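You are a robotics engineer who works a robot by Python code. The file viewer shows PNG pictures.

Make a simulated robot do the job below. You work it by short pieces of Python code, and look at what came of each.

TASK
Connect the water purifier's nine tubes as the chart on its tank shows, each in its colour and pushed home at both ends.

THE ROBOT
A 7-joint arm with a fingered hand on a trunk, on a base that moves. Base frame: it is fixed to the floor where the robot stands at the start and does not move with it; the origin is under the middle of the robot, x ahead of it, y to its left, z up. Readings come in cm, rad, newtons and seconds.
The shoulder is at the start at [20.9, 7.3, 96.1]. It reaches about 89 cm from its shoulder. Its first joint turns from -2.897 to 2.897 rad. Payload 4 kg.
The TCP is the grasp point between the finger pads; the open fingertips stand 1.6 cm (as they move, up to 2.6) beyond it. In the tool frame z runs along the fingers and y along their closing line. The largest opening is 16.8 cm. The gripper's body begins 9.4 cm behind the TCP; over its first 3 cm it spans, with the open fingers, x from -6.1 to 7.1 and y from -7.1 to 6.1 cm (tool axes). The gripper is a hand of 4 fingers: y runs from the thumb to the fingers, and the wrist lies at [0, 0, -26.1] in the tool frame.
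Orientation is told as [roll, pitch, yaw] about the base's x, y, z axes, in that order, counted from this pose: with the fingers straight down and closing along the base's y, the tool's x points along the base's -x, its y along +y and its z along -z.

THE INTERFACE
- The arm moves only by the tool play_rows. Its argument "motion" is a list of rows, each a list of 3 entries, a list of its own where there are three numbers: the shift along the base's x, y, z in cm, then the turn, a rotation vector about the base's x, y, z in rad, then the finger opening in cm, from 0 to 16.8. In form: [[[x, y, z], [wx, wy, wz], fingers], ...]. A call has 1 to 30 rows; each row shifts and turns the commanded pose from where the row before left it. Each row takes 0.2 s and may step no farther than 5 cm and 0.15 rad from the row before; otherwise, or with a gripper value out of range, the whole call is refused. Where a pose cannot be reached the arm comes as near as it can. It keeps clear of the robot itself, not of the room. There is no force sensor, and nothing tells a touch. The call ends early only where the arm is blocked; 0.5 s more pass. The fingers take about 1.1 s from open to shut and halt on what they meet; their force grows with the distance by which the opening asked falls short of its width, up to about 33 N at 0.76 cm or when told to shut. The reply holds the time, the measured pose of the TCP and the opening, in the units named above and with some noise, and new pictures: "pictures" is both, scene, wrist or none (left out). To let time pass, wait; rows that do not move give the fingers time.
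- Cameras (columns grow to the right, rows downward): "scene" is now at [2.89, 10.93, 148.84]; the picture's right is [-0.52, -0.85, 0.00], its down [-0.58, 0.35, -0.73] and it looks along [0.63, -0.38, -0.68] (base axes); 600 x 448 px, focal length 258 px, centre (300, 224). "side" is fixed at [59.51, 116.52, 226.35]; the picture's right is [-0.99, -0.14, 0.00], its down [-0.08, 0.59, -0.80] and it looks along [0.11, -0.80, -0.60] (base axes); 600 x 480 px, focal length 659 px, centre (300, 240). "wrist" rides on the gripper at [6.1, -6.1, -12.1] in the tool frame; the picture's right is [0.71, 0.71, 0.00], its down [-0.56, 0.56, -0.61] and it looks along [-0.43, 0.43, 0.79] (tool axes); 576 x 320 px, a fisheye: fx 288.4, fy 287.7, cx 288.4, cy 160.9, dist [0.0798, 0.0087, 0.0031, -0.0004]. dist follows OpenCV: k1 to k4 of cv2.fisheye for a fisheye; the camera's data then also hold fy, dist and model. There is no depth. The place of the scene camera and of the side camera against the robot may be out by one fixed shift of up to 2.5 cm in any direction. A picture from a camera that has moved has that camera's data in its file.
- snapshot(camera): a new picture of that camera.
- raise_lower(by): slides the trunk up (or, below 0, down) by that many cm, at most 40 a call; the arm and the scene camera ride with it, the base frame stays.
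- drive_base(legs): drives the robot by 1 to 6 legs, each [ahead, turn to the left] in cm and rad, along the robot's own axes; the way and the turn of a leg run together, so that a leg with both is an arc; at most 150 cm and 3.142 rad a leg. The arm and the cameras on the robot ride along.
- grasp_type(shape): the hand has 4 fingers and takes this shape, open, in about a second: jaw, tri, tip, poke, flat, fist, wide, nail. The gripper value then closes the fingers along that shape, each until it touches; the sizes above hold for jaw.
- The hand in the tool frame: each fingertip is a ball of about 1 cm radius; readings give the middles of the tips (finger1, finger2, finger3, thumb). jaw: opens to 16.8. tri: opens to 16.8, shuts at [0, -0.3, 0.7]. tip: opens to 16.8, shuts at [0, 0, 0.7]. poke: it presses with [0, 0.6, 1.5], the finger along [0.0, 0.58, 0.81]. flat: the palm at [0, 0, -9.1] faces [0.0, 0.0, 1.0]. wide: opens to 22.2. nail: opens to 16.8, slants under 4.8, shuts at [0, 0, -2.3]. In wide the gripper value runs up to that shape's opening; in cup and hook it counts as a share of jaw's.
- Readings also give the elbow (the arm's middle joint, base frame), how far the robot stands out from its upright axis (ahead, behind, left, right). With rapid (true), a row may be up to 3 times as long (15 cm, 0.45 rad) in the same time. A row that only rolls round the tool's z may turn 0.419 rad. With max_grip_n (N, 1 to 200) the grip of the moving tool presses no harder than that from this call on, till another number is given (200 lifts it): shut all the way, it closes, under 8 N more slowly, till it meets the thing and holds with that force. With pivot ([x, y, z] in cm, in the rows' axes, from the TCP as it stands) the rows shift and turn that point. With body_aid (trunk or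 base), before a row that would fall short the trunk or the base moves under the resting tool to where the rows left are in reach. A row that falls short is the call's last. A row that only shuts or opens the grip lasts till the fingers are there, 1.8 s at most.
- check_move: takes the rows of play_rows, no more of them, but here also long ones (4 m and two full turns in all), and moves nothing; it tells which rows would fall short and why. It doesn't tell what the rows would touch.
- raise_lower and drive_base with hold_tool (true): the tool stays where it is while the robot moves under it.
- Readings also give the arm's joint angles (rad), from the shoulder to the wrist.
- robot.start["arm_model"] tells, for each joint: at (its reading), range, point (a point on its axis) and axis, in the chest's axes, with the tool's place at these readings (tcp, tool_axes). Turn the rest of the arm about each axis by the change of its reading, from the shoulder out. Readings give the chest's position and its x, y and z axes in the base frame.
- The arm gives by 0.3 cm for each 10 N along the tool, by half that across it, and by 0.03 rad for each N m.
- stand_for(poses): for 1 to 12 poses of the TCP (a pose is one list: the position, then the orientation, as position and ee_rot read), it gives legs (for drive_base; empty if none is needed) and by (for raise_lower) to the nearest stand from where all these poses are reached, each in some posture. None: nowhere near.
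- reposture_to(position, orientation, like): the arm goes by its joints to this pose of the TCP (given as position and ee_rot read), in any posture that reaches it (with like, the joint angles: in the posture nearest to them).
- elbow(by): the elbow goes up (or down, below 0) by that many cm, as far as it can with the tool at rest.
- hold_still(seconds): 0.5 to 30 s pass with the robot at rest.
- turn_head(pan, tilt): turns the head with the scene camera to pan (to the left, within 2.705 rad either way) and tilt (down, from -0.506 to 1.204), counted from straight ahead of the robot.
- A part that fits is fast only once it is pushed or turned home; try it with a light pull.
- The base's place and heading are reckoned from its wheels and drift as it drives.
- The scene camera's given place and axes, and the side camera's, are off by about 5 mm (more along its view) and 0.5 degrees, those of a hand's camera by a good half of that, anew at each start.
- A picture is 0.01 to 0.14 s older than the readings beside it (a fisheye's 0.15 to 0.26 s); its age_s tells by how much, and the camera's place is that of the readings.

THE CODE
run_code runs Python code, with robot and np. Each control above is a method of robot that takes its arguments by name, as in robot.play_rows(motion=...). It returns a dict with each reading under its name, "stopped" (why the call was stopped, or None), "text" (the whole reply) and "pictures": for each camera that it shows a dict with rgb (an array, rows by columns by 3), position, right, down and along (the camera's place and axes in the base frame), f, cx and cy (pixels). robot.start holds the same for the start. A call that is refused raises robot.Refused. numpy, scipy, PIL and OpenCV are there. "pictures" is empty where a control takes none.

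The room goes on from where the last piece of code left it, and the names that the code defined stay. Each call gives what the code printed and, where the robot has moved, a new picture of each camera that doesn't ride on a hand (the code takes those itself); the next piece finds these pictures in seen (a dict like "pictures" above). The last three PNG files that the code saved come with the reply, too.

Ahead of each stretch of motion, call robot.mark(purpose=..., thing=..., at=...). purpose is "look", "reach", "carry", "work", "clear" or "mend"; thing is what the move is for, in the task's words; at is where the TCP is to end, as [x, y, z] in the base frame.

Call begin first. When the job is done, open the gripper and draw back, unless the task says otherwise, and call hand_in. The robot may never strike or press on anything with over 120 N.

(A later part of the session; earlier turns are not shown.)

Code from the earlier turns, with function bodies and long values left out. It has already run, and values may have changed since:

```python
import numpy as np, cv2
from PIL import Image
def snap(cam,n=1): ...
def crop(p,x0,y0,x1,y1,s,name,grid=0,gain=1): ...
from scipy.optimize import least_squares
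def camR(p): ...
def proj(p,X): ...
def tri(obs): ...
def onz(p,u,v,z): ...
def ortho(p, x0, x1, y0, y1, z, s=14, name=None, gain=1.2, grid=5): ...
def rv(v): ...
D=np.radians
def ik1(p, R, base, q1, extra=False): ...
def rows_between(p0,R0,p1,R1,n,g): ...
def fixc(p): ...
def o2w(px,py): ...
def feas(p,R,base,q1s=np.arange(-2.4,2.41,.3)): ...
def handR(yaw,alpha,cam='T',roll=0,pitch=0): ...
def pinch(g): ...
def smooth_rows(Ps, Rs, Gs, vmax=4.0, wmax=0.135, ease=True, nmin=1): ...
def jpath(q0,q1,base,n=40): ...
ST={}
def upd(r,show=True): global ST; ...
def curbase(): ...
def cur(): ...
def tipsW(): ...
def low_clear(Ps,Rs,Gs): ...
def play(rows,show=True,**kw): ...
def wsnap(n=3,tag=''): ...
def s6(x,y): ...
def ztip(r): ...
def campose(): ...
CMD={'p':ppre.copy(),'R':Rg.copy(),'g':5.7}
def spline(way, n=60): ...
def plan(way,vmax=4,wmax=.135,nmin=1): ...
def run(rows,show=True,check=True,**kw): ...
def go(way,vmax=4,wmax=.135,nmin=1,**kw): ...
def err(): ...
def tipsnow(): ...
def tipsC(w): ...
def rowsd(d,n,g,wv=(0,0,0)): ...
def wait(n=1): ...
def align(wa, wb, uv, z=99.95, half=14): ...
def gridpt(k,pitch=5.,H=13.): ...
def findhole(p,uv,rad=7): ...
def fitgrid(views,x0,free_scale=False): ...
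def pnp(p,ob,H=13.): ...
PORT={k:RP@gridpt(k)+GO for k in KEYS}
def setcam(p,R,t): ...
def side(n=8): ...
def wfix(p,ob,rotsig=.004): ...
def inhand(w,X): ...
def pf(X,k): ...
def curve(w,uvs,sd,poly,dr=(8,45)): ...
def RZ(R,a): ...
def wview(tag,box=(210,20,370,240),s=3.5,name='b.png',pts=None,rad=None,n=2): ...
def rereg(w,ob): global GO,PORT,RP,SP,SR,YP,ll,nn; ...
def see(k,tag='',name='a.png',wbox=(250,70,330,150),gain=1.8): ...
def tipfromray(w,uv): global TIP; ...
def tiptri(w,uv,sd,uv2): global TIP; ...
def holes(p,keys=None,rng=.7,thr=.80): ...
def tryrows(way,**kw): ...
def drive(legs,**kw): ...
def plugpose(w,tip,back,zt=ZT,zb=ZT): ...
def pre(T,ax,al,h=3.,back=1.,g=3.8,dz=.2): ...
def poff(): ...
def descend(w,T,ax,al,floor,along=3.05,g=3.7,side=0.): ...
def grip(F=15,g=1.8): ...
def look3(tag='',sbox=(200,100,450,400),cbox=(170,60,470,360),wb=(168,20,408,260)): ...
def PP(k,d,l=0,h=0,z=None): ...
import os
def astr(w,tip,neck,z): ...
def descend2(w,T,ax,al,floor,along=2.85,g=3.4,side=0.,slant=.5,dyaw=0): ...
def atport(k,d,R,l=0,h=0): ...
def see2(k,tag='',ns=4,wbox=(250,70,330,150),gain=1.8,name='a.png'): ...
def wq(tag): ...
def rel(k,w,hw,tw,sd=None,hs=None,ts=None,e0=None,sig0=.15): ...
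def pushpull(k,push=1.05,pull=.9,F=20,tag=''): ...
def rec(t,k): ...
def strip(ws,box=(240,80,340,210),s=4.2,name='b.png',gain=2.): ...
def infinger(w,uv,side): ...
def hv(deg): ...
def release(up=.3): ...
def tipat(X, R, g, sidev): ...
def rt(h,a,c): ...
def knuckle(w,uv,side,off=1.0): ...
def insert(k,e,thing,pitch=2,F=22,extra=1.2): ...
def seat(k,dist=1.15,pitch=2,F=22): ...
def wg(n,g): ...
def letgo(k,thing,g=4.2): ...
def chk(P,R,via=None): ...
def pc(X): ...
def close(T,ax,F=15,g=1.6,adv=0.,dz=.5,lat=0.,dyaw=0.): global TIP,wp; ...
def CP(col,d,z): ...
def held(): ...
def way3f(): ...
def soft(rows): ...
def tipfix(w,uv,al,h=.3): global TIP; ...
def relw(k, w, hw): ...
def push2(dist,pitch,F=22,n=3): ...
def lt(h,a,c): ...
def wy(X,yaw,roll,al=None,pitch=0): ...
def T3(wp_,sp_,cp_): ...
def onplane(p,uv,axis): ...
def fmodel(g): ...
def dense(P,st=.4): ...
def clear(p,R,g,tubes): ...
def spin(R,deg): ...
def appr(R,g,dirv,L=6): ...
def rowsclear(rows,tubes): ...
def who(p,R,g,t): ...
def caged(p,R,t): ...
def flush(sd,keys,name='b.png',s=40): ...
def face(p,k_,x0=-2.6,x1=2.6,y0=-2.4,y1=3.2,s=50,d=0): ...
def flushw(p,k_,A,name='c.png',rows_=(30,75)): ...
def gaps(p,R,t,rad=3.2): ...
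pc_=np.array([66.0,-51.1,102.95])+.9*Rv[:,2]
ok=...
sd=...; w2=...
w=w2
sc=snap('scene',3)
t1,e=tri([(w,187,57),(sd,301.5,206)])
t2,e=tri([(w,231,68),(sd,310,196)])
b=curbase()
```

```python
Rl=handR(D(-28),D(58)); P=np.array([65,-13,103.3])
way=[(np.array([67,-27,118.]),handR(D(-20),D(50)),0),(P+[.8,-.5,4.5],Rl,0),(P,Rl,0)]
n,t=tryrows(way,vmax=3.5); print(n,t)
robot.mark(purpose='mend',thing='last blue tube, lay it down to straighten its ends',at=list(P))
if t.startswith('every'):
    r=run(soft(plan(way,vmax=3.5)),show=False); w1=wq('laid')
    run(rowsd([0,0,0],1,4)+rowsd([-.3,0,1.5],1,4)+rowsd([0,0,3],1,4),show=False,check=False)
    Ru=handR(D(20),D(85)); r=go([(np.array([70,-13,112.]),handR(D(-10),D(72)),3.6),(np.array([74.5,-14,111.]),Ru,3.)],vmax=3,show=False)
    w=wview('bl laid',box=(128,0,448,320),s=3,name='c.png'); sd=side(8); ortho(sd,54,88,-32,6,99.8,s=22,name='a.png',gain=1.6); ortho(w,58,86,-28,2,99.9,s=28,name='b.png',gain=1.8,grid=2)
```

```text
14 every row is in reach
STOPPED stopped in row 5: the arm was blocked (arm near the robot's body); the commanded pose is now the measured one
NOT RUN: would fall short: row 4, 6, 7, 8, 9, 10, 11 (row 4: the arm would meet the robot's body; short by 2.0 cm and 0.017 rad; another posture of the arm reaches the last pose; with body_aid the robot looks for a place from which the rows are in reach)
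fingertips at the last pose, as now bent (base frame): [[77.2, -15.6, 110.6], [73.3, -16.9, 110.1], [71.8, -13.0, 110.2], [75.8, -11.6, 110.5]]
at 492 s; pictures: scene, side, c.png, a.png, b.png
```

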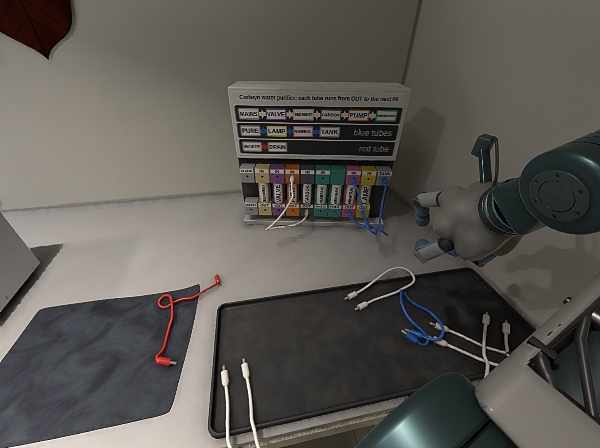

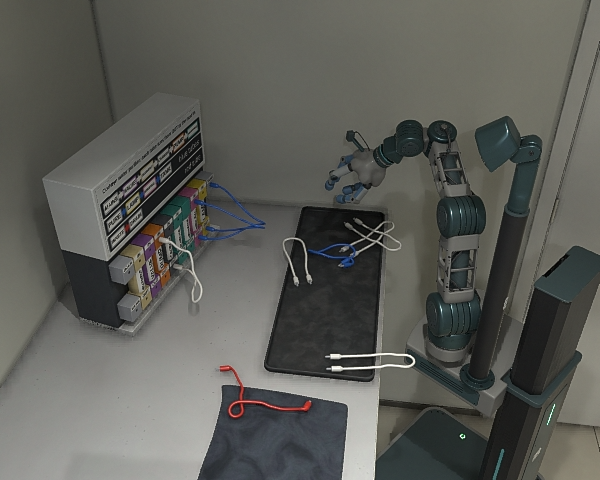

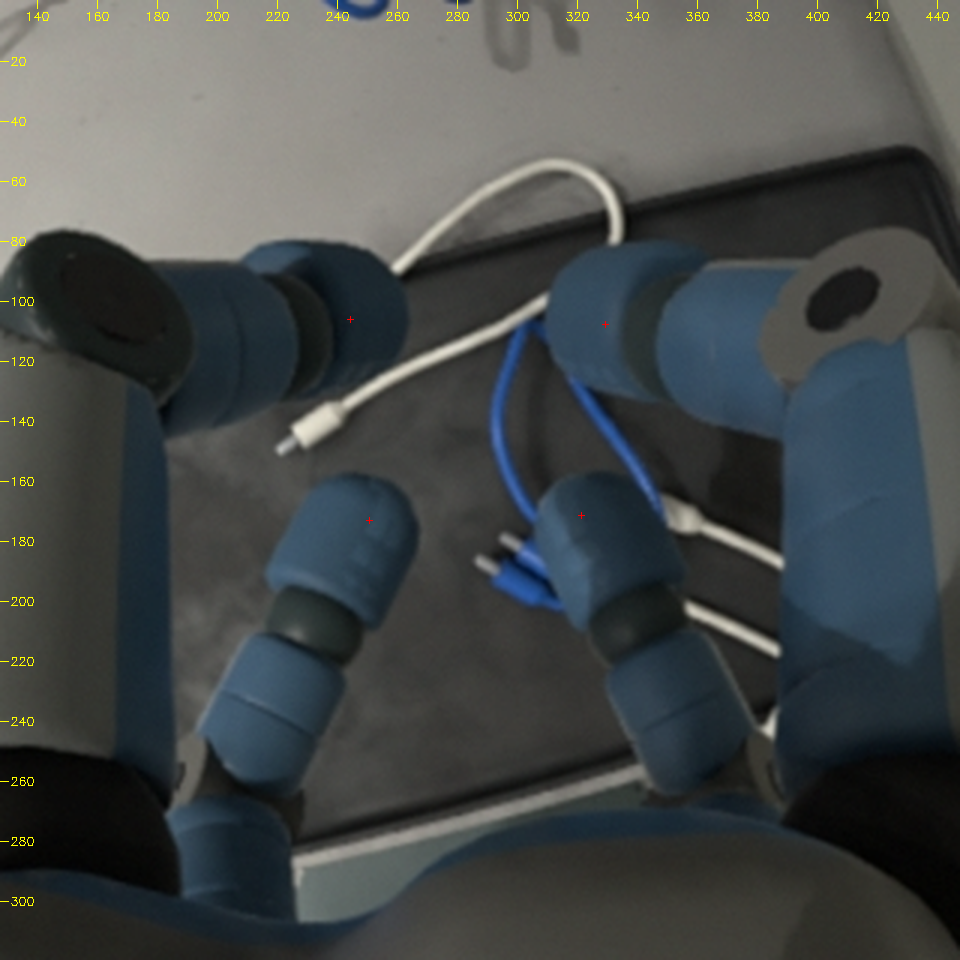

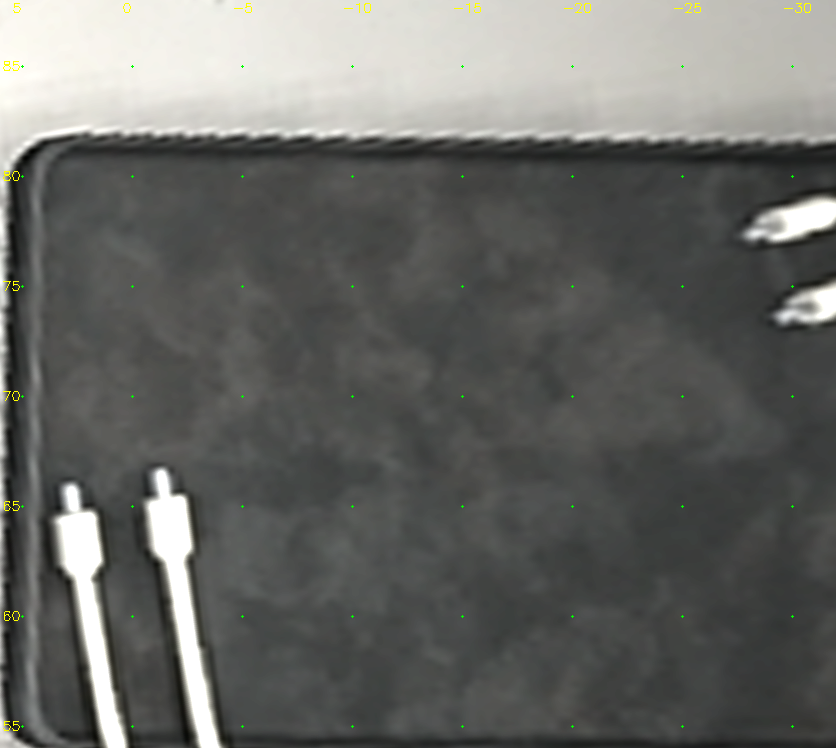

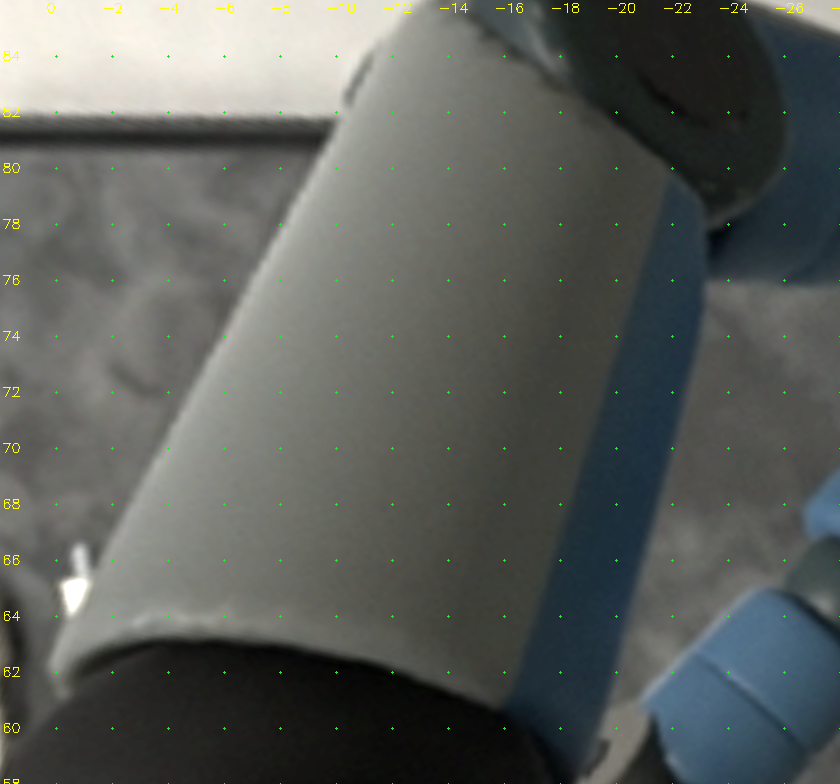

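```python
class Halt(Exception): pass
def run(rows,show=True,check=True,**kw):
    if check:
        t=robot.check_move(motion=rows[:30])['text']
        if not t.startswith('every row'): raise Halt('NOT RUN: '+t[:400])
    r=play(rows,show,**kw)
    for d,wv,g in rows: CMD['p']=CMD['p']+d; CMD['R']=rv(wv)@CMD['R']; CMD['g']=g
    if r['stopped']:
        CMD['p'],CMD['R']=campose(); raise Halt('STOPPED '+str(r['stopped']))
    return r
print(ST['joint angles'],ST['elbow'],CMD['p'],cur()[0])
sc=snap('scene',6); sd=side(12); crop(sd,295,225,375,285,12,'a.png',10,1.8); crop(sc,385,275,470,360,11,'b.png',10,1.8); crop(w,270,90,380,220,7,'c.png',10,1.8)
```

```text
[-1.693, 2.328, 0.059, 1.197, -1.346, 0.935, 2.815] [36.48, -15.54, 136.66] [ 66.82 -37.99 128.48] [ 66.7  -38.22 128.39]
at 492 s; pictures: a.png, b.png, c.png
```

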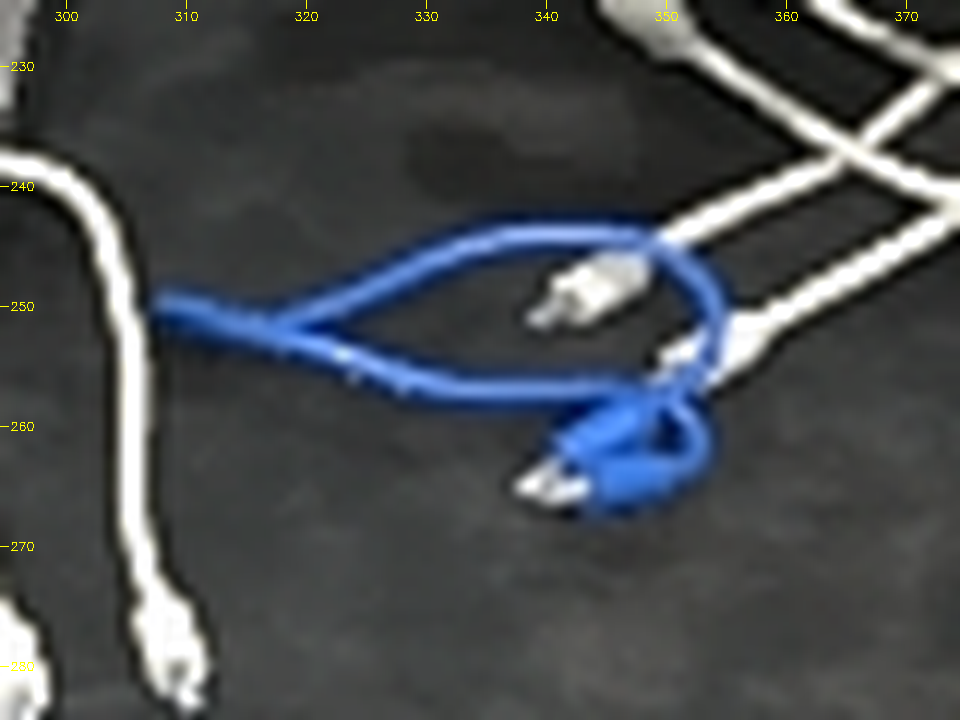

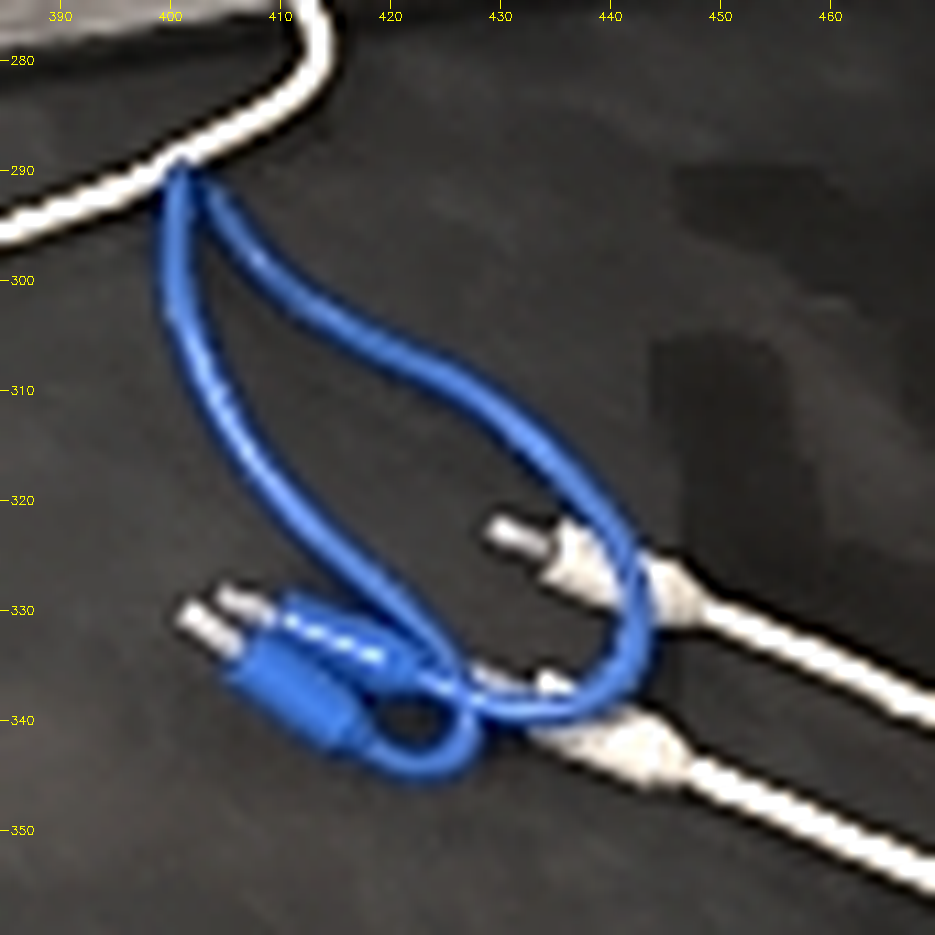

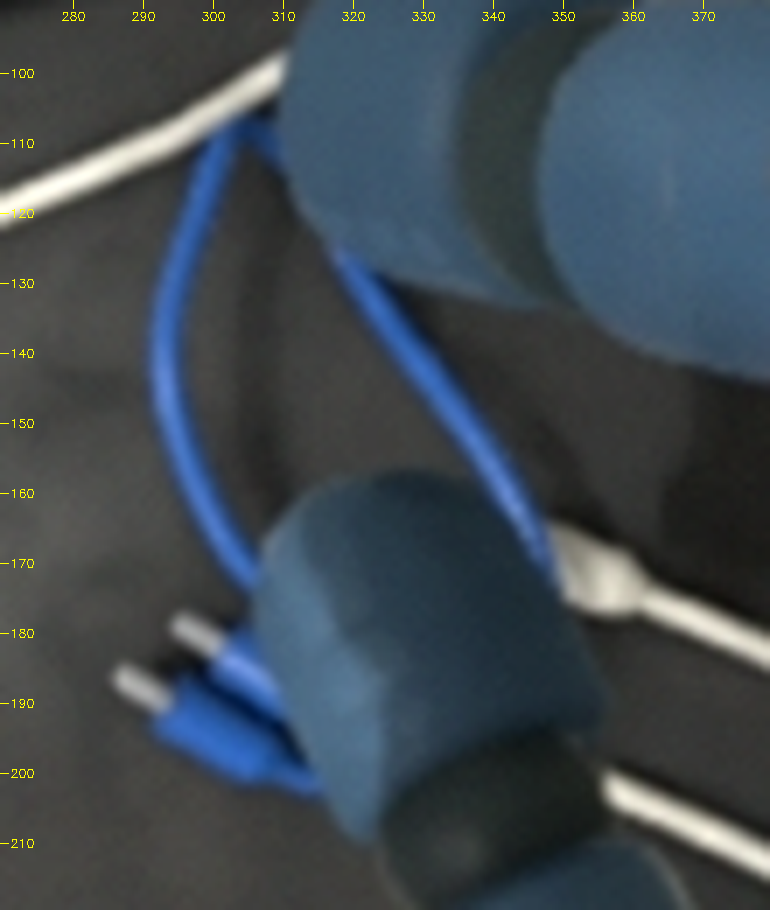

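```python
o=np.array([4.0,5.3])
for nm,a,b,c_ in (('w2 tip',None,(339.3,251),(429.5,322.5)),('w1 tip',(221,150),(310.5,282.5),None),('P2 tip',(295,178.7),(338.3,265),(404.8,328.7)),('P2 front',(302,183),(341.5,262),(410,330.7)),('P2 neck',None,(349,258),(422,335.3)),
    ('P1 tip',(287,186),(340,265),(401.5,330.2)),('P1 front',(294,191),(343.5,265.5),(406.5,334)),('P1 neck',(308,199.5),(351,264),(418,342.3)),('apex',(303,107.5),(307.5,249.7),(401.3,290))):
    print(nm,end=' '); T3(a,b,c_)
sc2=dict(sc); sc2['cx']=sc['cx']-o[0]; sc2['cy']=sc['cy']-o[1]
pA=[(349,258),(352,256),(354,253),(354,250),(352,247),(348,244.5),(342,243.7),(335,244.3),(328,247.5),(320,251.5),(314,252)]
print(curve(sc2,[(427,338),(433,339.3),(439,337.5),(442.5,333),(443,329),(440,322),(433,314),(422,308),(412,303)],sd,pA,(45,90)).round(1))
pB=[(351,264),(353.3,261.5),(352,259),(348,257),(340,257),(332,256.7),(324,254),(315,251.5),(308,249.7)]
print(curve(sc2,[(423,344.3),(427.5,341),(426,335),(420,329),(411,321),(404,310),(400.5,299)],sd,pB,(45,90)).round(1))
```

```text
w2 tip [ 66.54 -44.67 101.19] [[ 10.   40.1 101.2]] [0.34, 0.34]
w1 tip [ 73.51 -29.22 100.36] [[  6.7  37.  100.4]] [0.0, 0.0]
P2 tip [ 66.36 -38.6  100.52] [[  8.8  41.7 100.5]] [0.23, 0.35, 0.46]
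P2 front [ 65.45 -39.34 101.08] [[  9.   42.4 101.1]] [0.26, 0.28, 0.41]
P2 neck [ 63.38 -40.35 102.22] [[  9.3  44.2 102.2]] [0.44, 0.44]
P1 tip [ 65.69 -37.15 101.63] [[  8.6  42.7 101.6]] [0.27, 0.22, 0.39]
P1 front [ 64.74 -37.93 101.09] [[  8.8  43.4 101.1]] [0.29, 0.38, 0.52]
P1 neck [ 62.73 -39.63 100.55] [[  9.2  45.  100.6]] [0.09, 0.5, 0.5]
apex [ 76.03 -42.72 102.05] [[  9.2  31.3 102.1]] [0.21, 0.14, 0.27]
[[ 61.7 -39.6 105.1]
 [ 61.7 -41.5 103.9]
 [ 62.2 -43.5 103.2]
 [ 63.1 -45.1 102.8]
 [ 64.1 -46.  102.6]
 [ 66.2 -47.  101.8]
 [ 71.1 -50.3  96.9]
 [ 73.4 -48.5  96.9]
 [ 73.8 -45.1  99.4]]
[[ 62.1 -40.  101.7]
 [ 63.1 -42.2 100.5]
 [ 64.8 -43.2  99.8]
 [ 66.2 -42.4 100.3]
 [ 67.9 -40.6 101.6]
 [ 70.2 -39.9 102.8]
 [ 73.2 -40.5 103. ]]
at 492 s; pictures: none, as the robot has not moved
```

```python
crop(sc,200,270,520,420,3.6,'a.png',10,1.4); crop(sc,235,160,395,225,7,'b.png',10,1.3); crop(sd,285,210,375,380,6,'c.png',10,1.4)
```

```text
at 492 s; pictures: a.png, b.png, c.png
```

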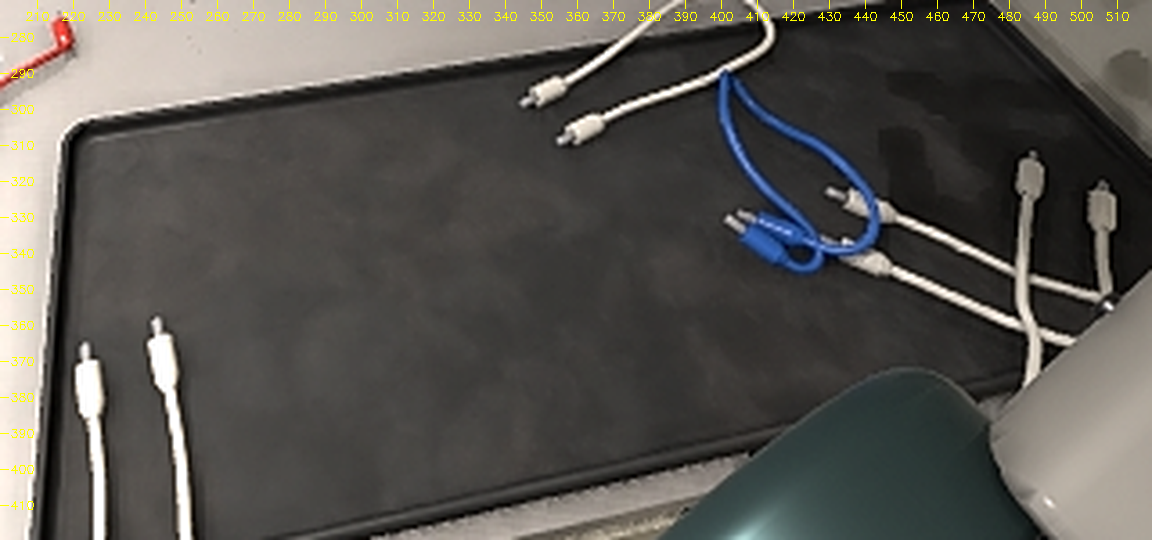

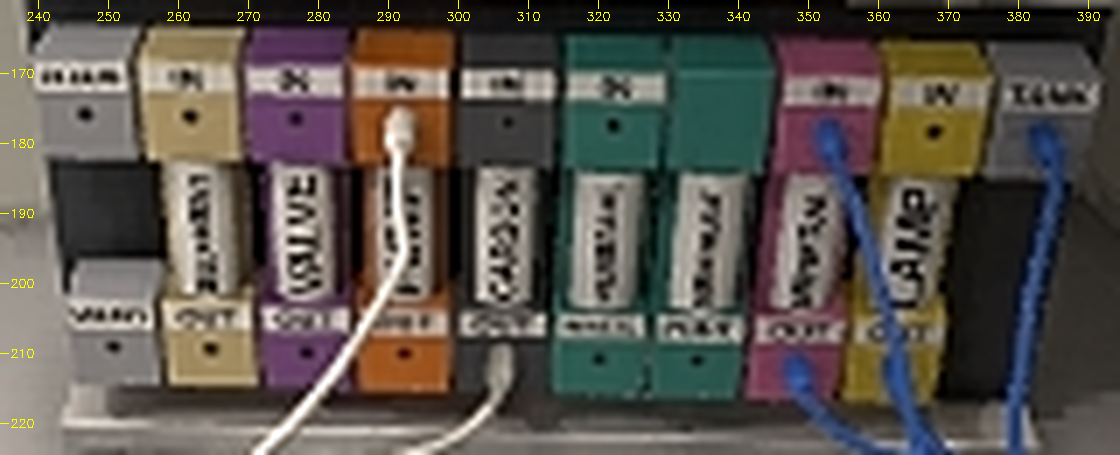

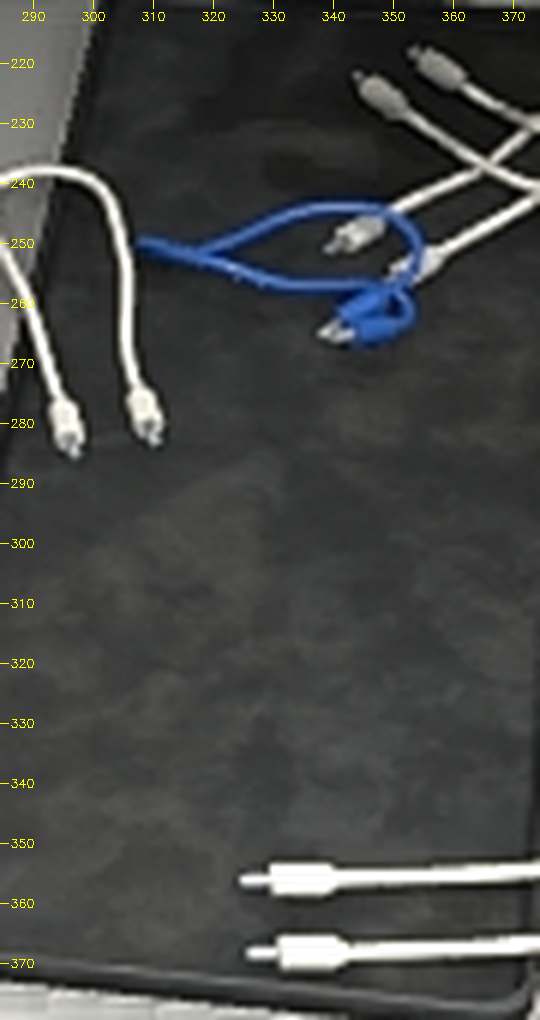

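```python
obs=[(PORT[k_],uv) for k_,uv in dict(t0=(246.7,175.8),t1=(261.7,176.2),t2=(276.8,176.5),t4=(307,177),t5=(322.2,177.4),t8=(368,178.4),b0=(250.7,209.1),b1=(264.6,209.4),b2=(278.2,209.9),b3=(292.2,210.1),b5=(320,210.9),b6=(334.1,211.1)).items()]
for s_,c_ in (((324.7,356.1),(243,358)),((325.8,368.2),(223.3,365)),((297,285.3),(344.5,298.7)),((310.3,283),(354.7,309.3)),((339.3,251),(429,322.4)),((343.7,221.7),(486.5,311.8)),((353,217.7),(506,320))):
    obs.append((onz(sd,*s_,100.15),c_))
def f(x):
    c=setcam(sc,camR(sc)@rv(x[3:]),sc['position']+x[:3]); return np.r_[np.concatenate([(proj(c,X)-uv)*(1 if i<12 else .5) for i,(X,uv) in enumerate(obs)]),x[:3]/4]
s=least_squares(f,np.zeros(6),loss='soft_l1'); SCX=s.x; print(SCX.round(3),np.abs(s.fun).max(),s.fun[24:38].round(1))
def scene(n=3):
    p=snap('scene',n); return setcam(p,camR(p)@rv(SCX[3:]),p['position']+SCX[:3])
sc=setcam(sc,camR(sc)@rv(SCX[3:]),sc['position']+SCX[:3]); o=np.zeros(2)
for nm,a,b,c_ in (('P2 tip',(295,178.7),(338.3,265),(404.8,328.7)),('P2 front',(302,183),(341.5,262),(410,330.7)),('P2 neck',None,(349,258),(422,335.3)),
    ('P1 tip',(287,186),(340,265),(401.5,330.2)),('P1 front',(294,191),(343.5,265.5),(406.5,334)),('P1 neck',(308,199.5),(351,264),(418,342.3)),('apex',(303,107.5),(307.5,249.7),(401.3,290))):
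    print(nm,end=' '); T3(a,b,c_)
print(curve(sc,[(427,338),(433,339.3),(439,337.5),(442.5,333),(443,329),(440,322)],sd,pA,(45,90)).round(1))
print(curve(w,[(347,165),(340,155),(330,140),(320,127)],sd,pA,(30,50)).round(1)); print(curve(w,[(305,172),(297,160),(293,145),(294,130),(299,115)],sd,pB,(30,50)).round(1))
print(curve(sc,[(423,344.3),(427.5,341),(426,335),(420,329),(411,321),(404,310),(400.5,299)],sd,pB,(45,90)).round(1))
```

```text
[-1.6  -0.18 -0.94 -0.    0.01 -0.  ] 0.40117127056175633 [ 0.1 -0.1  0.2 -0.2  0.  -0.1  0.2 -0.1  0.3  0.2  0.2  0.3 -0.2  0.3]
P2 tip [ 66.16 -38.81 100.05] [[  8.9  41.9 100. ]] [0.06, 0.03, 0.07]
P2 front [ 65.24 -39.57 100.58] [[  9.1  42.6 100.6]] [0.04, 0.07, 0.08]
P2 neck [ 63.16 -41.12 101.27] [[  9.5  44.2 101.3]] [0.07, 0.07]
P1 tip [ 65.48 -37.34 101.16] [[  8.6  42.9 101.2]] [0.02, 0.11, 0.1]
P1 front [ 64.52 -38.14 100.6 ] [[  8.8  43.6 100.6]] [0.05, 0.07, 0.1]
P1 neck [ 62.49 -39.87 100.03] [[  9.2  45.2 100. ]] [0.22, 0.14, 0.19]
apex [ 75.95 -42.93 101.68] [[  9.2  31.4 101.7]] [0.06, 0.09, 0.09]
[[ 62.3 -41.8 101.5]
 [ 62.  -43.3 100.9]
 [ 61.8 -44.4 101.6]
 [ 62.5 -45.7 101.9]
 [ 63.3 -46.4 102. ]
 [ 65.  -46.7 102.2]]
[[ 65.9 -46.4 102.4]
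 [ 67.5 -45.8 102.5]
 [ 70.2 -45.4 101.1]
 [ 72.7 -44.7  99.9]]
[[ 66.7 -40.4 101.8]
 [ 68.6 -39.7 102.4]
 [ 70.7 -39.8 103. ]
 [ 72.8 -40.5 102.9]
 [ 74.8 -41.9 102.3]]
[[ 61.8 -40.9 100.1]
 [ 62.4 -42.5  99.9]
 [ 63.6 -42.8 100.2]
 [ 65.  -42.  100.7]
 [ 66.7 -40.3 101.9]
 [ 69.5 -39.9 102.5]
 [ 72.4 -40.5 102.8]]
at 492 s; pictures: none, as the robot has not moved
```

```python
Rs=handR(D(50),D(90)); ps=np.array([67.3,-43.0,102.55])
way=[(np.array([67.5,-41,116.]),handR(D(15),D(72)),2),(ps+[0,0,4],Rs,.6),(ps,Rs,.6)]
print(tryrows(way,vmax=3.2))
robot.mark(purpose='mend',thing='last blue tube, spread its ends',at=list(ps))
r=run(soft(plan(way,vmax=3.2)),show=False); w1=wq('in loop'); print(tipsC(w1).round(1),ST['joint angles'])
sd=side(4); crop(sd,295,205,385,285,11,'a.png',10,1.8); crop(w1,128,0,448,320,2.8,'c.png',20,1.6)
```

```text
(13, 'would fall short: row 2, 3, 4, 5, 6, 8 (row 2: joint 5 at its end (1 is at the shoulder); short by 1.5 cm and 0.087 rad; another posture of the arm reaches the last pose; with body_aid the robot looks for a place from which the rows are in reach)')
Traceback (most recent call last):
  File "code229", line 5, in <module>
    r=run(soft(plan(way,vmax=3.2)),show=False); w1=wq('in loop'); print(tipsC(w1).round(1),ST['joint angles'])
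  File "code225", line 5, in run
    if not t.startswith('every row'): raise Halt('NOT RUN: '+t[:400])
                                      ^^^^^^^^^^^^^^^^^^^^^^^^^^^^^^^
Halt: NOT RUN: would fall short: row 2, 3, 4, 5, 6, 8 (row 2: joint 5 at its end (1 is at the shoulder); short by 1.5 cm and 0.087 rad; another posture of the arm reaches the last pose; with body_aid the robot looks for a place from which the rows are in reach)
fingertips at the last pose, as now bent (base frame): [[70.2, -43.1, 102.0], [67.5, -46.2, 101.9], [64.3, -43.6, 102.0], [67.0, -40.3, 101.9]]
at 492 s; pictures: scene, side
```

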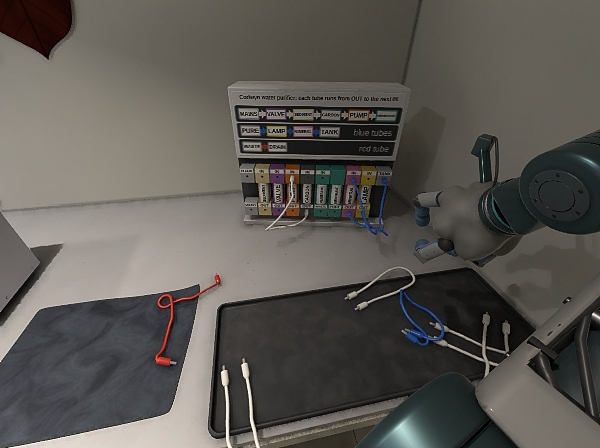

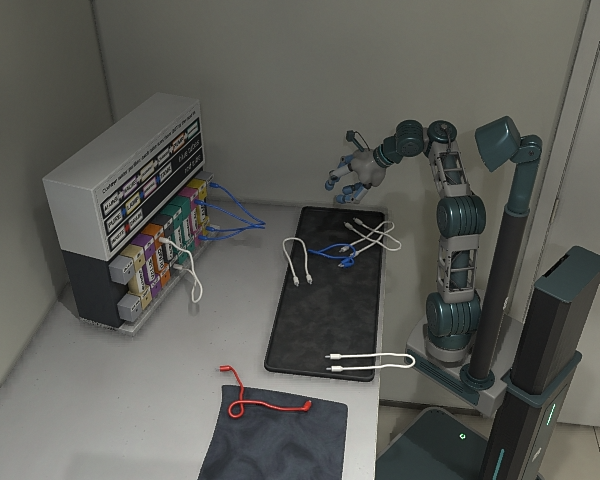

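```python
b=curbase()
for x in feas(ps+[0,0,5],Rs,b): print(x[0],x[1],x[2].round(2))
for via in ([(np.array([70,-44,120.]),handR(D(-10),D(52)),2),(np.array([69,-44,111.]),handR(D(15),D(75)),1)],[(np.array([72,-46,118.]),handR(D(-15),D(55)),2),(np.array([69,-44,110.]),handR(D(15),D(78)),1)],[(np.array([67,-42,116.]),handR(D(-15),D(55)),2)]):
    print(tryrows(via+[(ps+[0,0,4],Rs,.6),(ps,Rs,.6)],vmax=3.2))
```

```text
0.68 -0.9 [-0.9   0.99  0.03  1.78  0.    1.33  0.75]
0.68 0.3 [ 0.3  -0.8  -0.05  1.86  0.    1.32  1.34]
0.66 0.6 [ 0.6  -1.18  0.11  1.68  0.    1.35  1.42]
0.64 -1.2 [-1.2   1.35  0.2   1.57  0.    1.37  0.69]
0.64 -0.6 [-0.6   0.58 -0.11  1.93  0.    1.32  0.86]
0.6 -0.0 [-0.   -0.36 -0.15  1.97  0.    1.32  1.2 ]
0.6 0.9 [ 0.9  -1.51  0.3   1.44  0.    1.41  1.45]
0.57 -0.3 [-0.3   0.12 -0.17  1.99  0.    1.32  1.02]
0.44 1.2 [ 1.2  -1.92  0.62  0.95  0.78  1.57  0.78]
0.42 -1.8 [-1.8   1.93  0.65  0.9   0.01  1.59  0.71]
0.28 1.5 [ 1.5  -2.06  0.84  0.58 -0.    1.72  1.41]
0.24 -1.5 [-1.5   1.49  0.62  0.95  1.23  1.57 -0.37]
(15, 'every row is in reach')
(17, 'every row is in reach')
(16, 'every row is in reach')
at 492 s; pictures: scene, side
```

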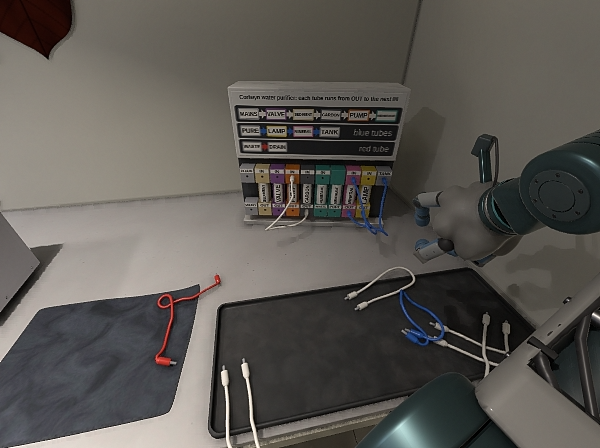

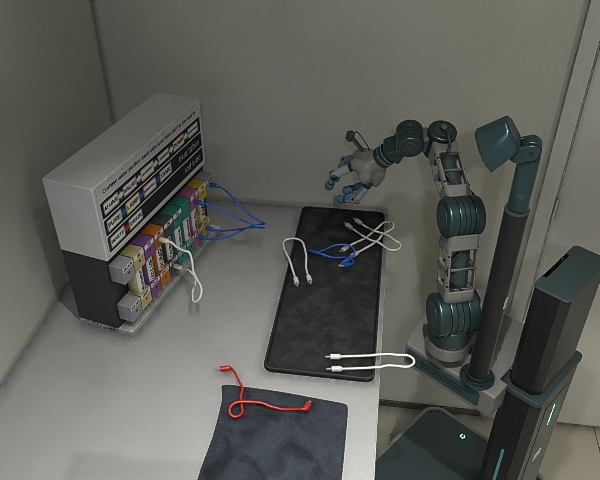

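```python
way=[(np.array([70,-44,120.]),handR(D(-10),D(52)),2),(np.array([69,-44,111.]),handR(D(15),D(75)),1),(ps+[0,0,4],Rs,.6),(ps,Rs,.6)]
robot.mark(purpose='mend',thing='last blue tube, spread its ends',at=list(ps))
r=run(soft(plan(way,vmax=3.2)),show=False); w1=wq('in loop'); print(tipsC(w1).round(1),ST['joint angles'])
sd=side(4); crop(sd,295,205,385,285,11,'a.png',10,1.8); crop(w1,128,0,448,320,2.8,'c.png',20,1.6)
```

```text
[[ 68.5 -43.2 101.8]
 [ 67.4 -44.6 101.9]
 [ 66.  -43.5 101.8]
 [ 67.1 -42.1 101.8]] [-1.702, 2.009, 0.827, 0.742, -1.23, 1.573, 1.761]
at 496 s; pictures: scene, side, a.png, c.png
```

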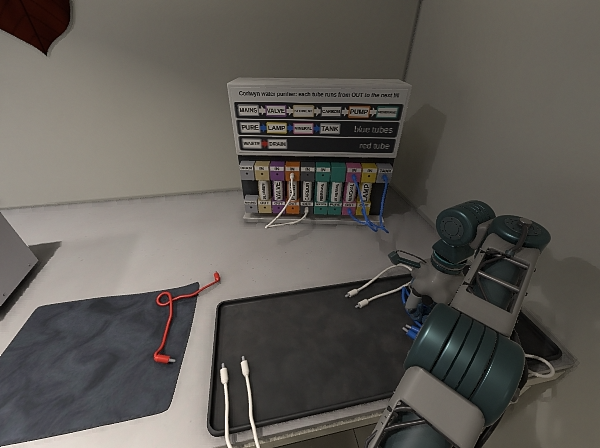

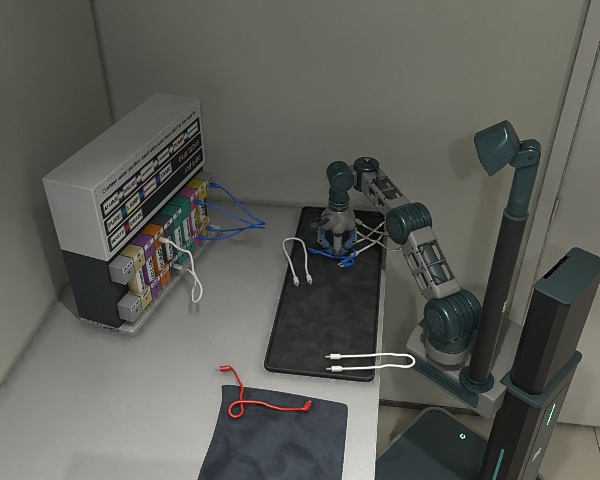

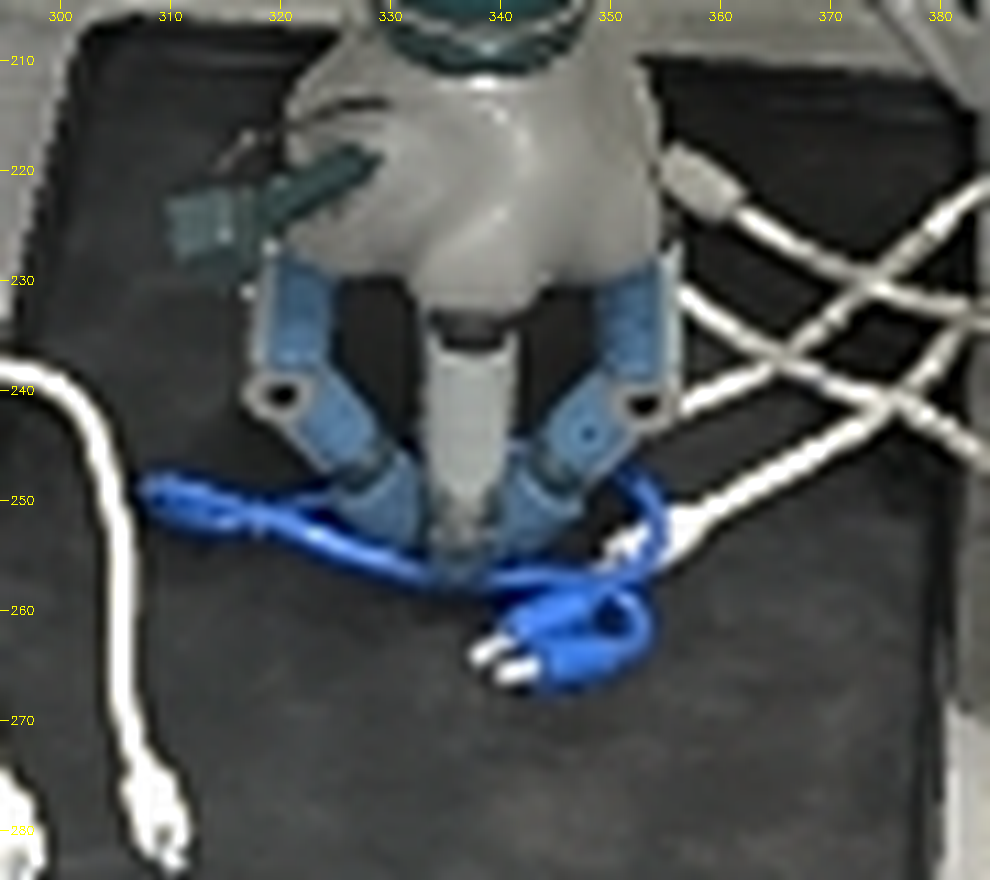

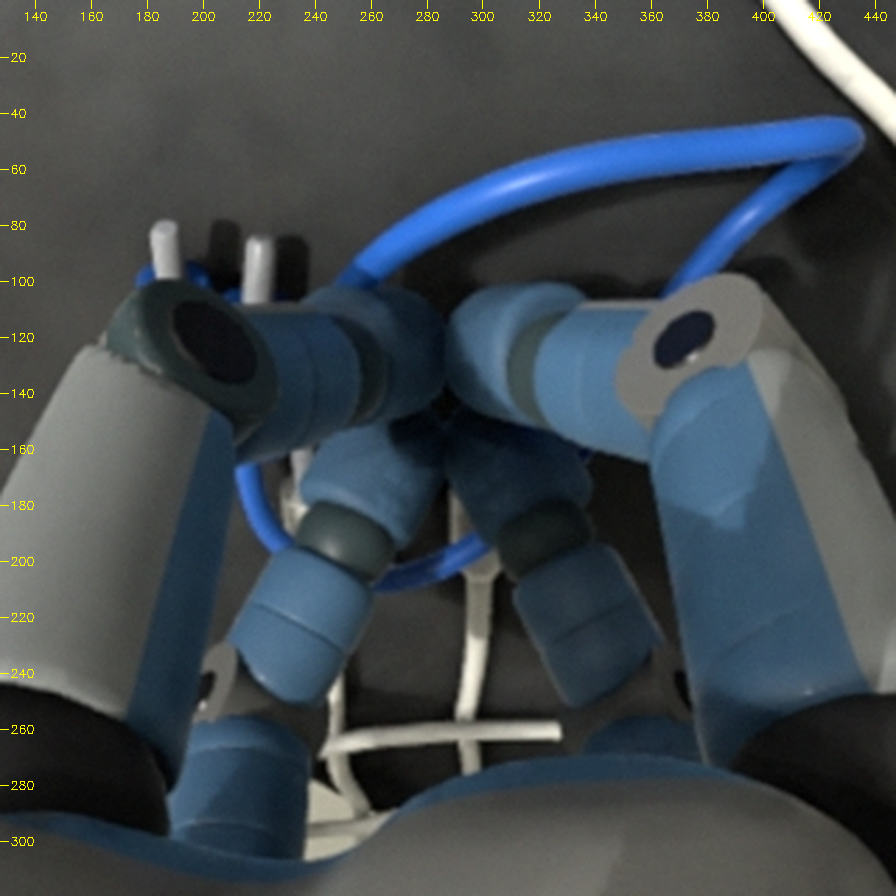

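```python
ws=[]
for g_ in (6.5,9.5,12):
    run(wg(1,g_),show=False,check=False); ws.append(side(2))
run(wg(1,3.),show=False,check=False); w=wsnap(1,'spread'); ws.append(side(6))
ims=[]
for p in ws: crop(p,295,215,375,290,6,'_t.png',10,1.8); ims.append(np.array(Image.open('_t.png')))
os.remove('_t.png'); Image.fromarray(np.vstack([np.hstack(ims[:2]),np.hstack(ims[2:])])).save('a.png'); crop(w,88,0,488,320,2.6,'c.png',20,1.6)
```

```text
at 502 s; pictures: scene, side, a.png, c.png
```

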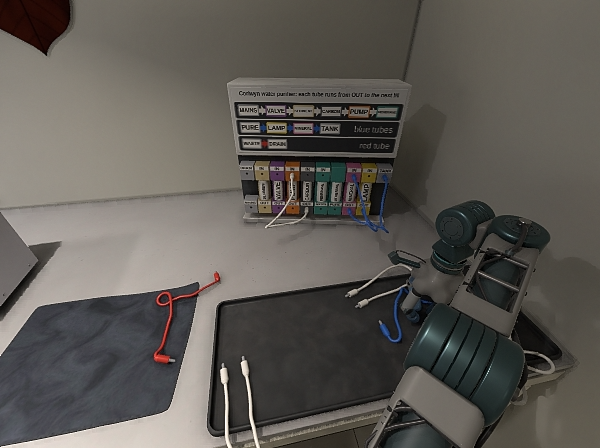

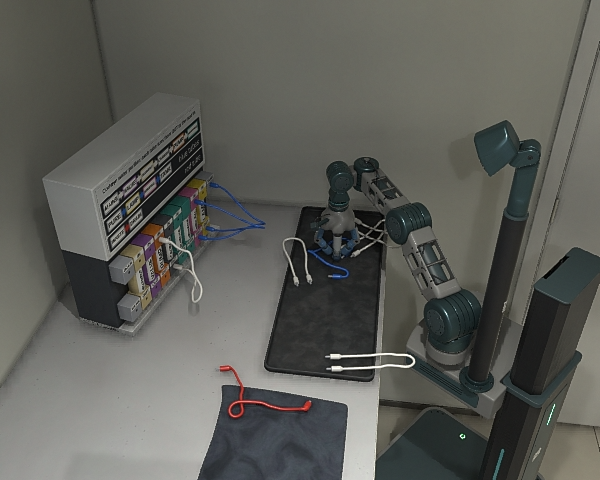

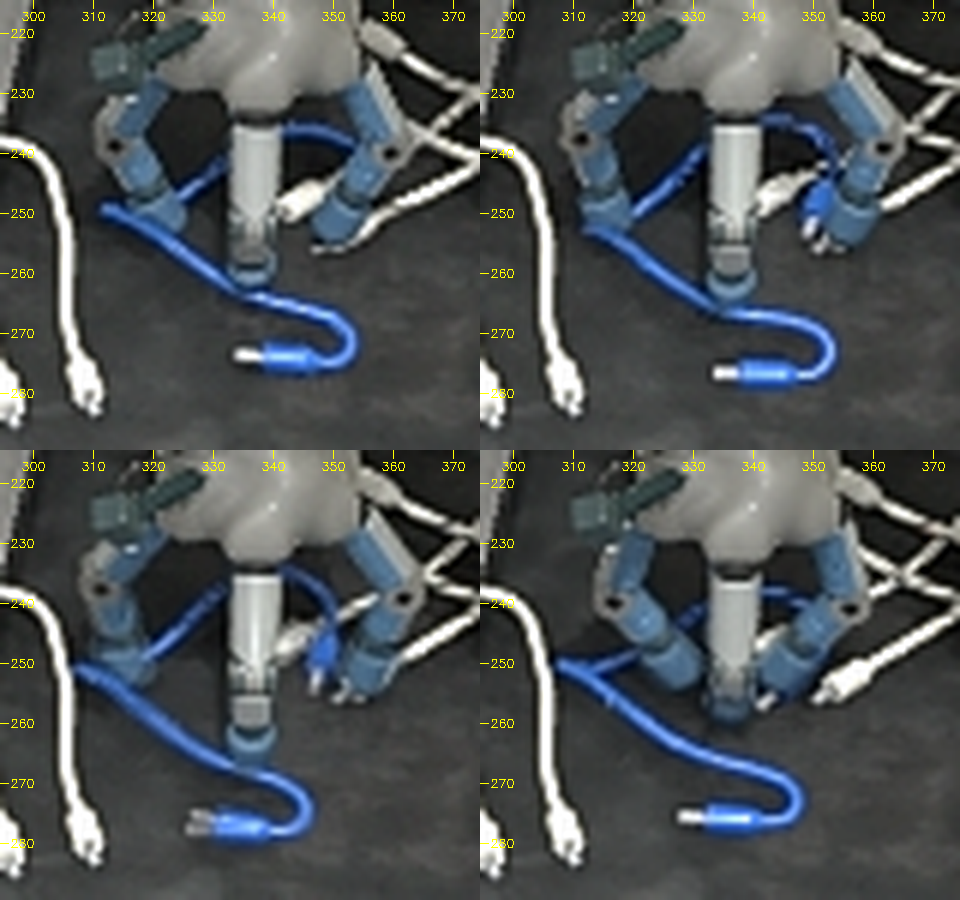

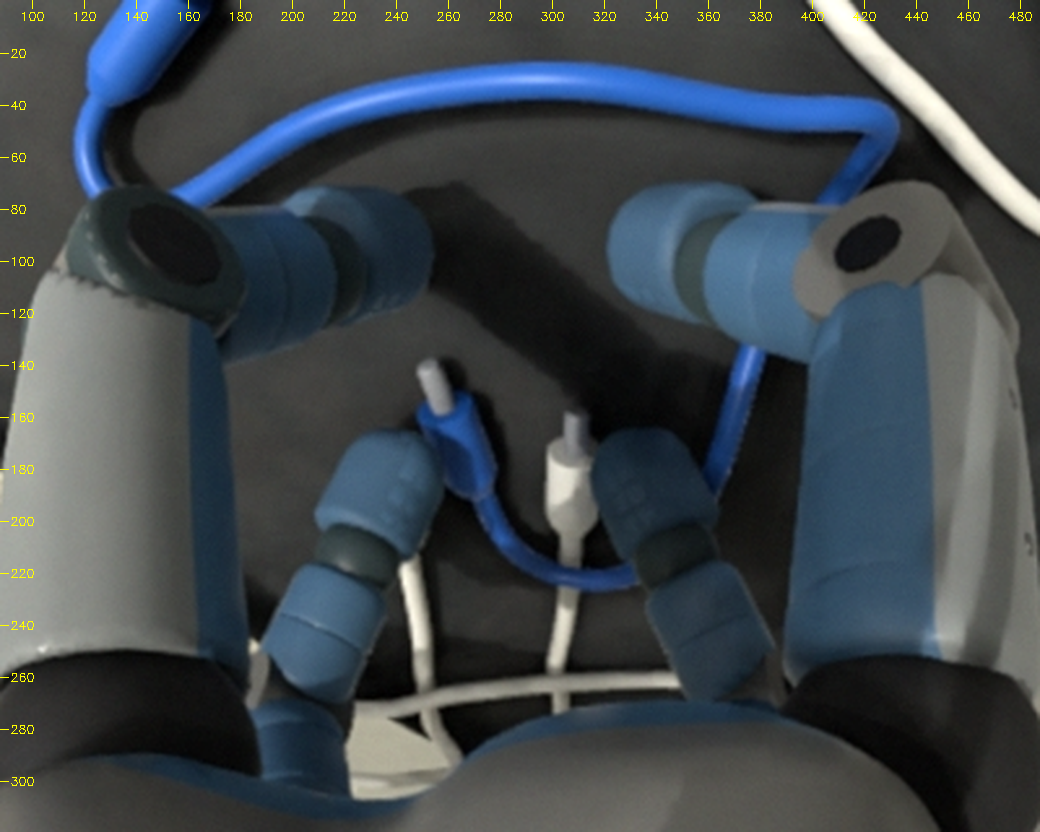

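```python
way=[(CMD['p']+[0,0,4],CMD['R'],3.4),(np.array([66,-37,110.]),handR(D(20),D(62)),3.5)]
print(tryrows(way,vmax=3))
r=run(soft(plan(way,vmax=3)),show=False); w0=w; w=wview('bl spread',box=(108,0,468,320),s=2.8,name='c.png'); sd=side(10); crop(sd,295,215,385,290,10,'a.png',10,1.8); print(ST['joint angles'])
ortho(w,54,82,-54,-24,99.9,s=28,name='b.png',gain=1.8,grid=2)
```

```text
(8, 'every row is in reach')
[-1.436, 2.07, 0.154, 1.66, -1.185, 1.037, 1.859]
at 504 s; pictures: scene, side, c.png, a.png, b.png
```

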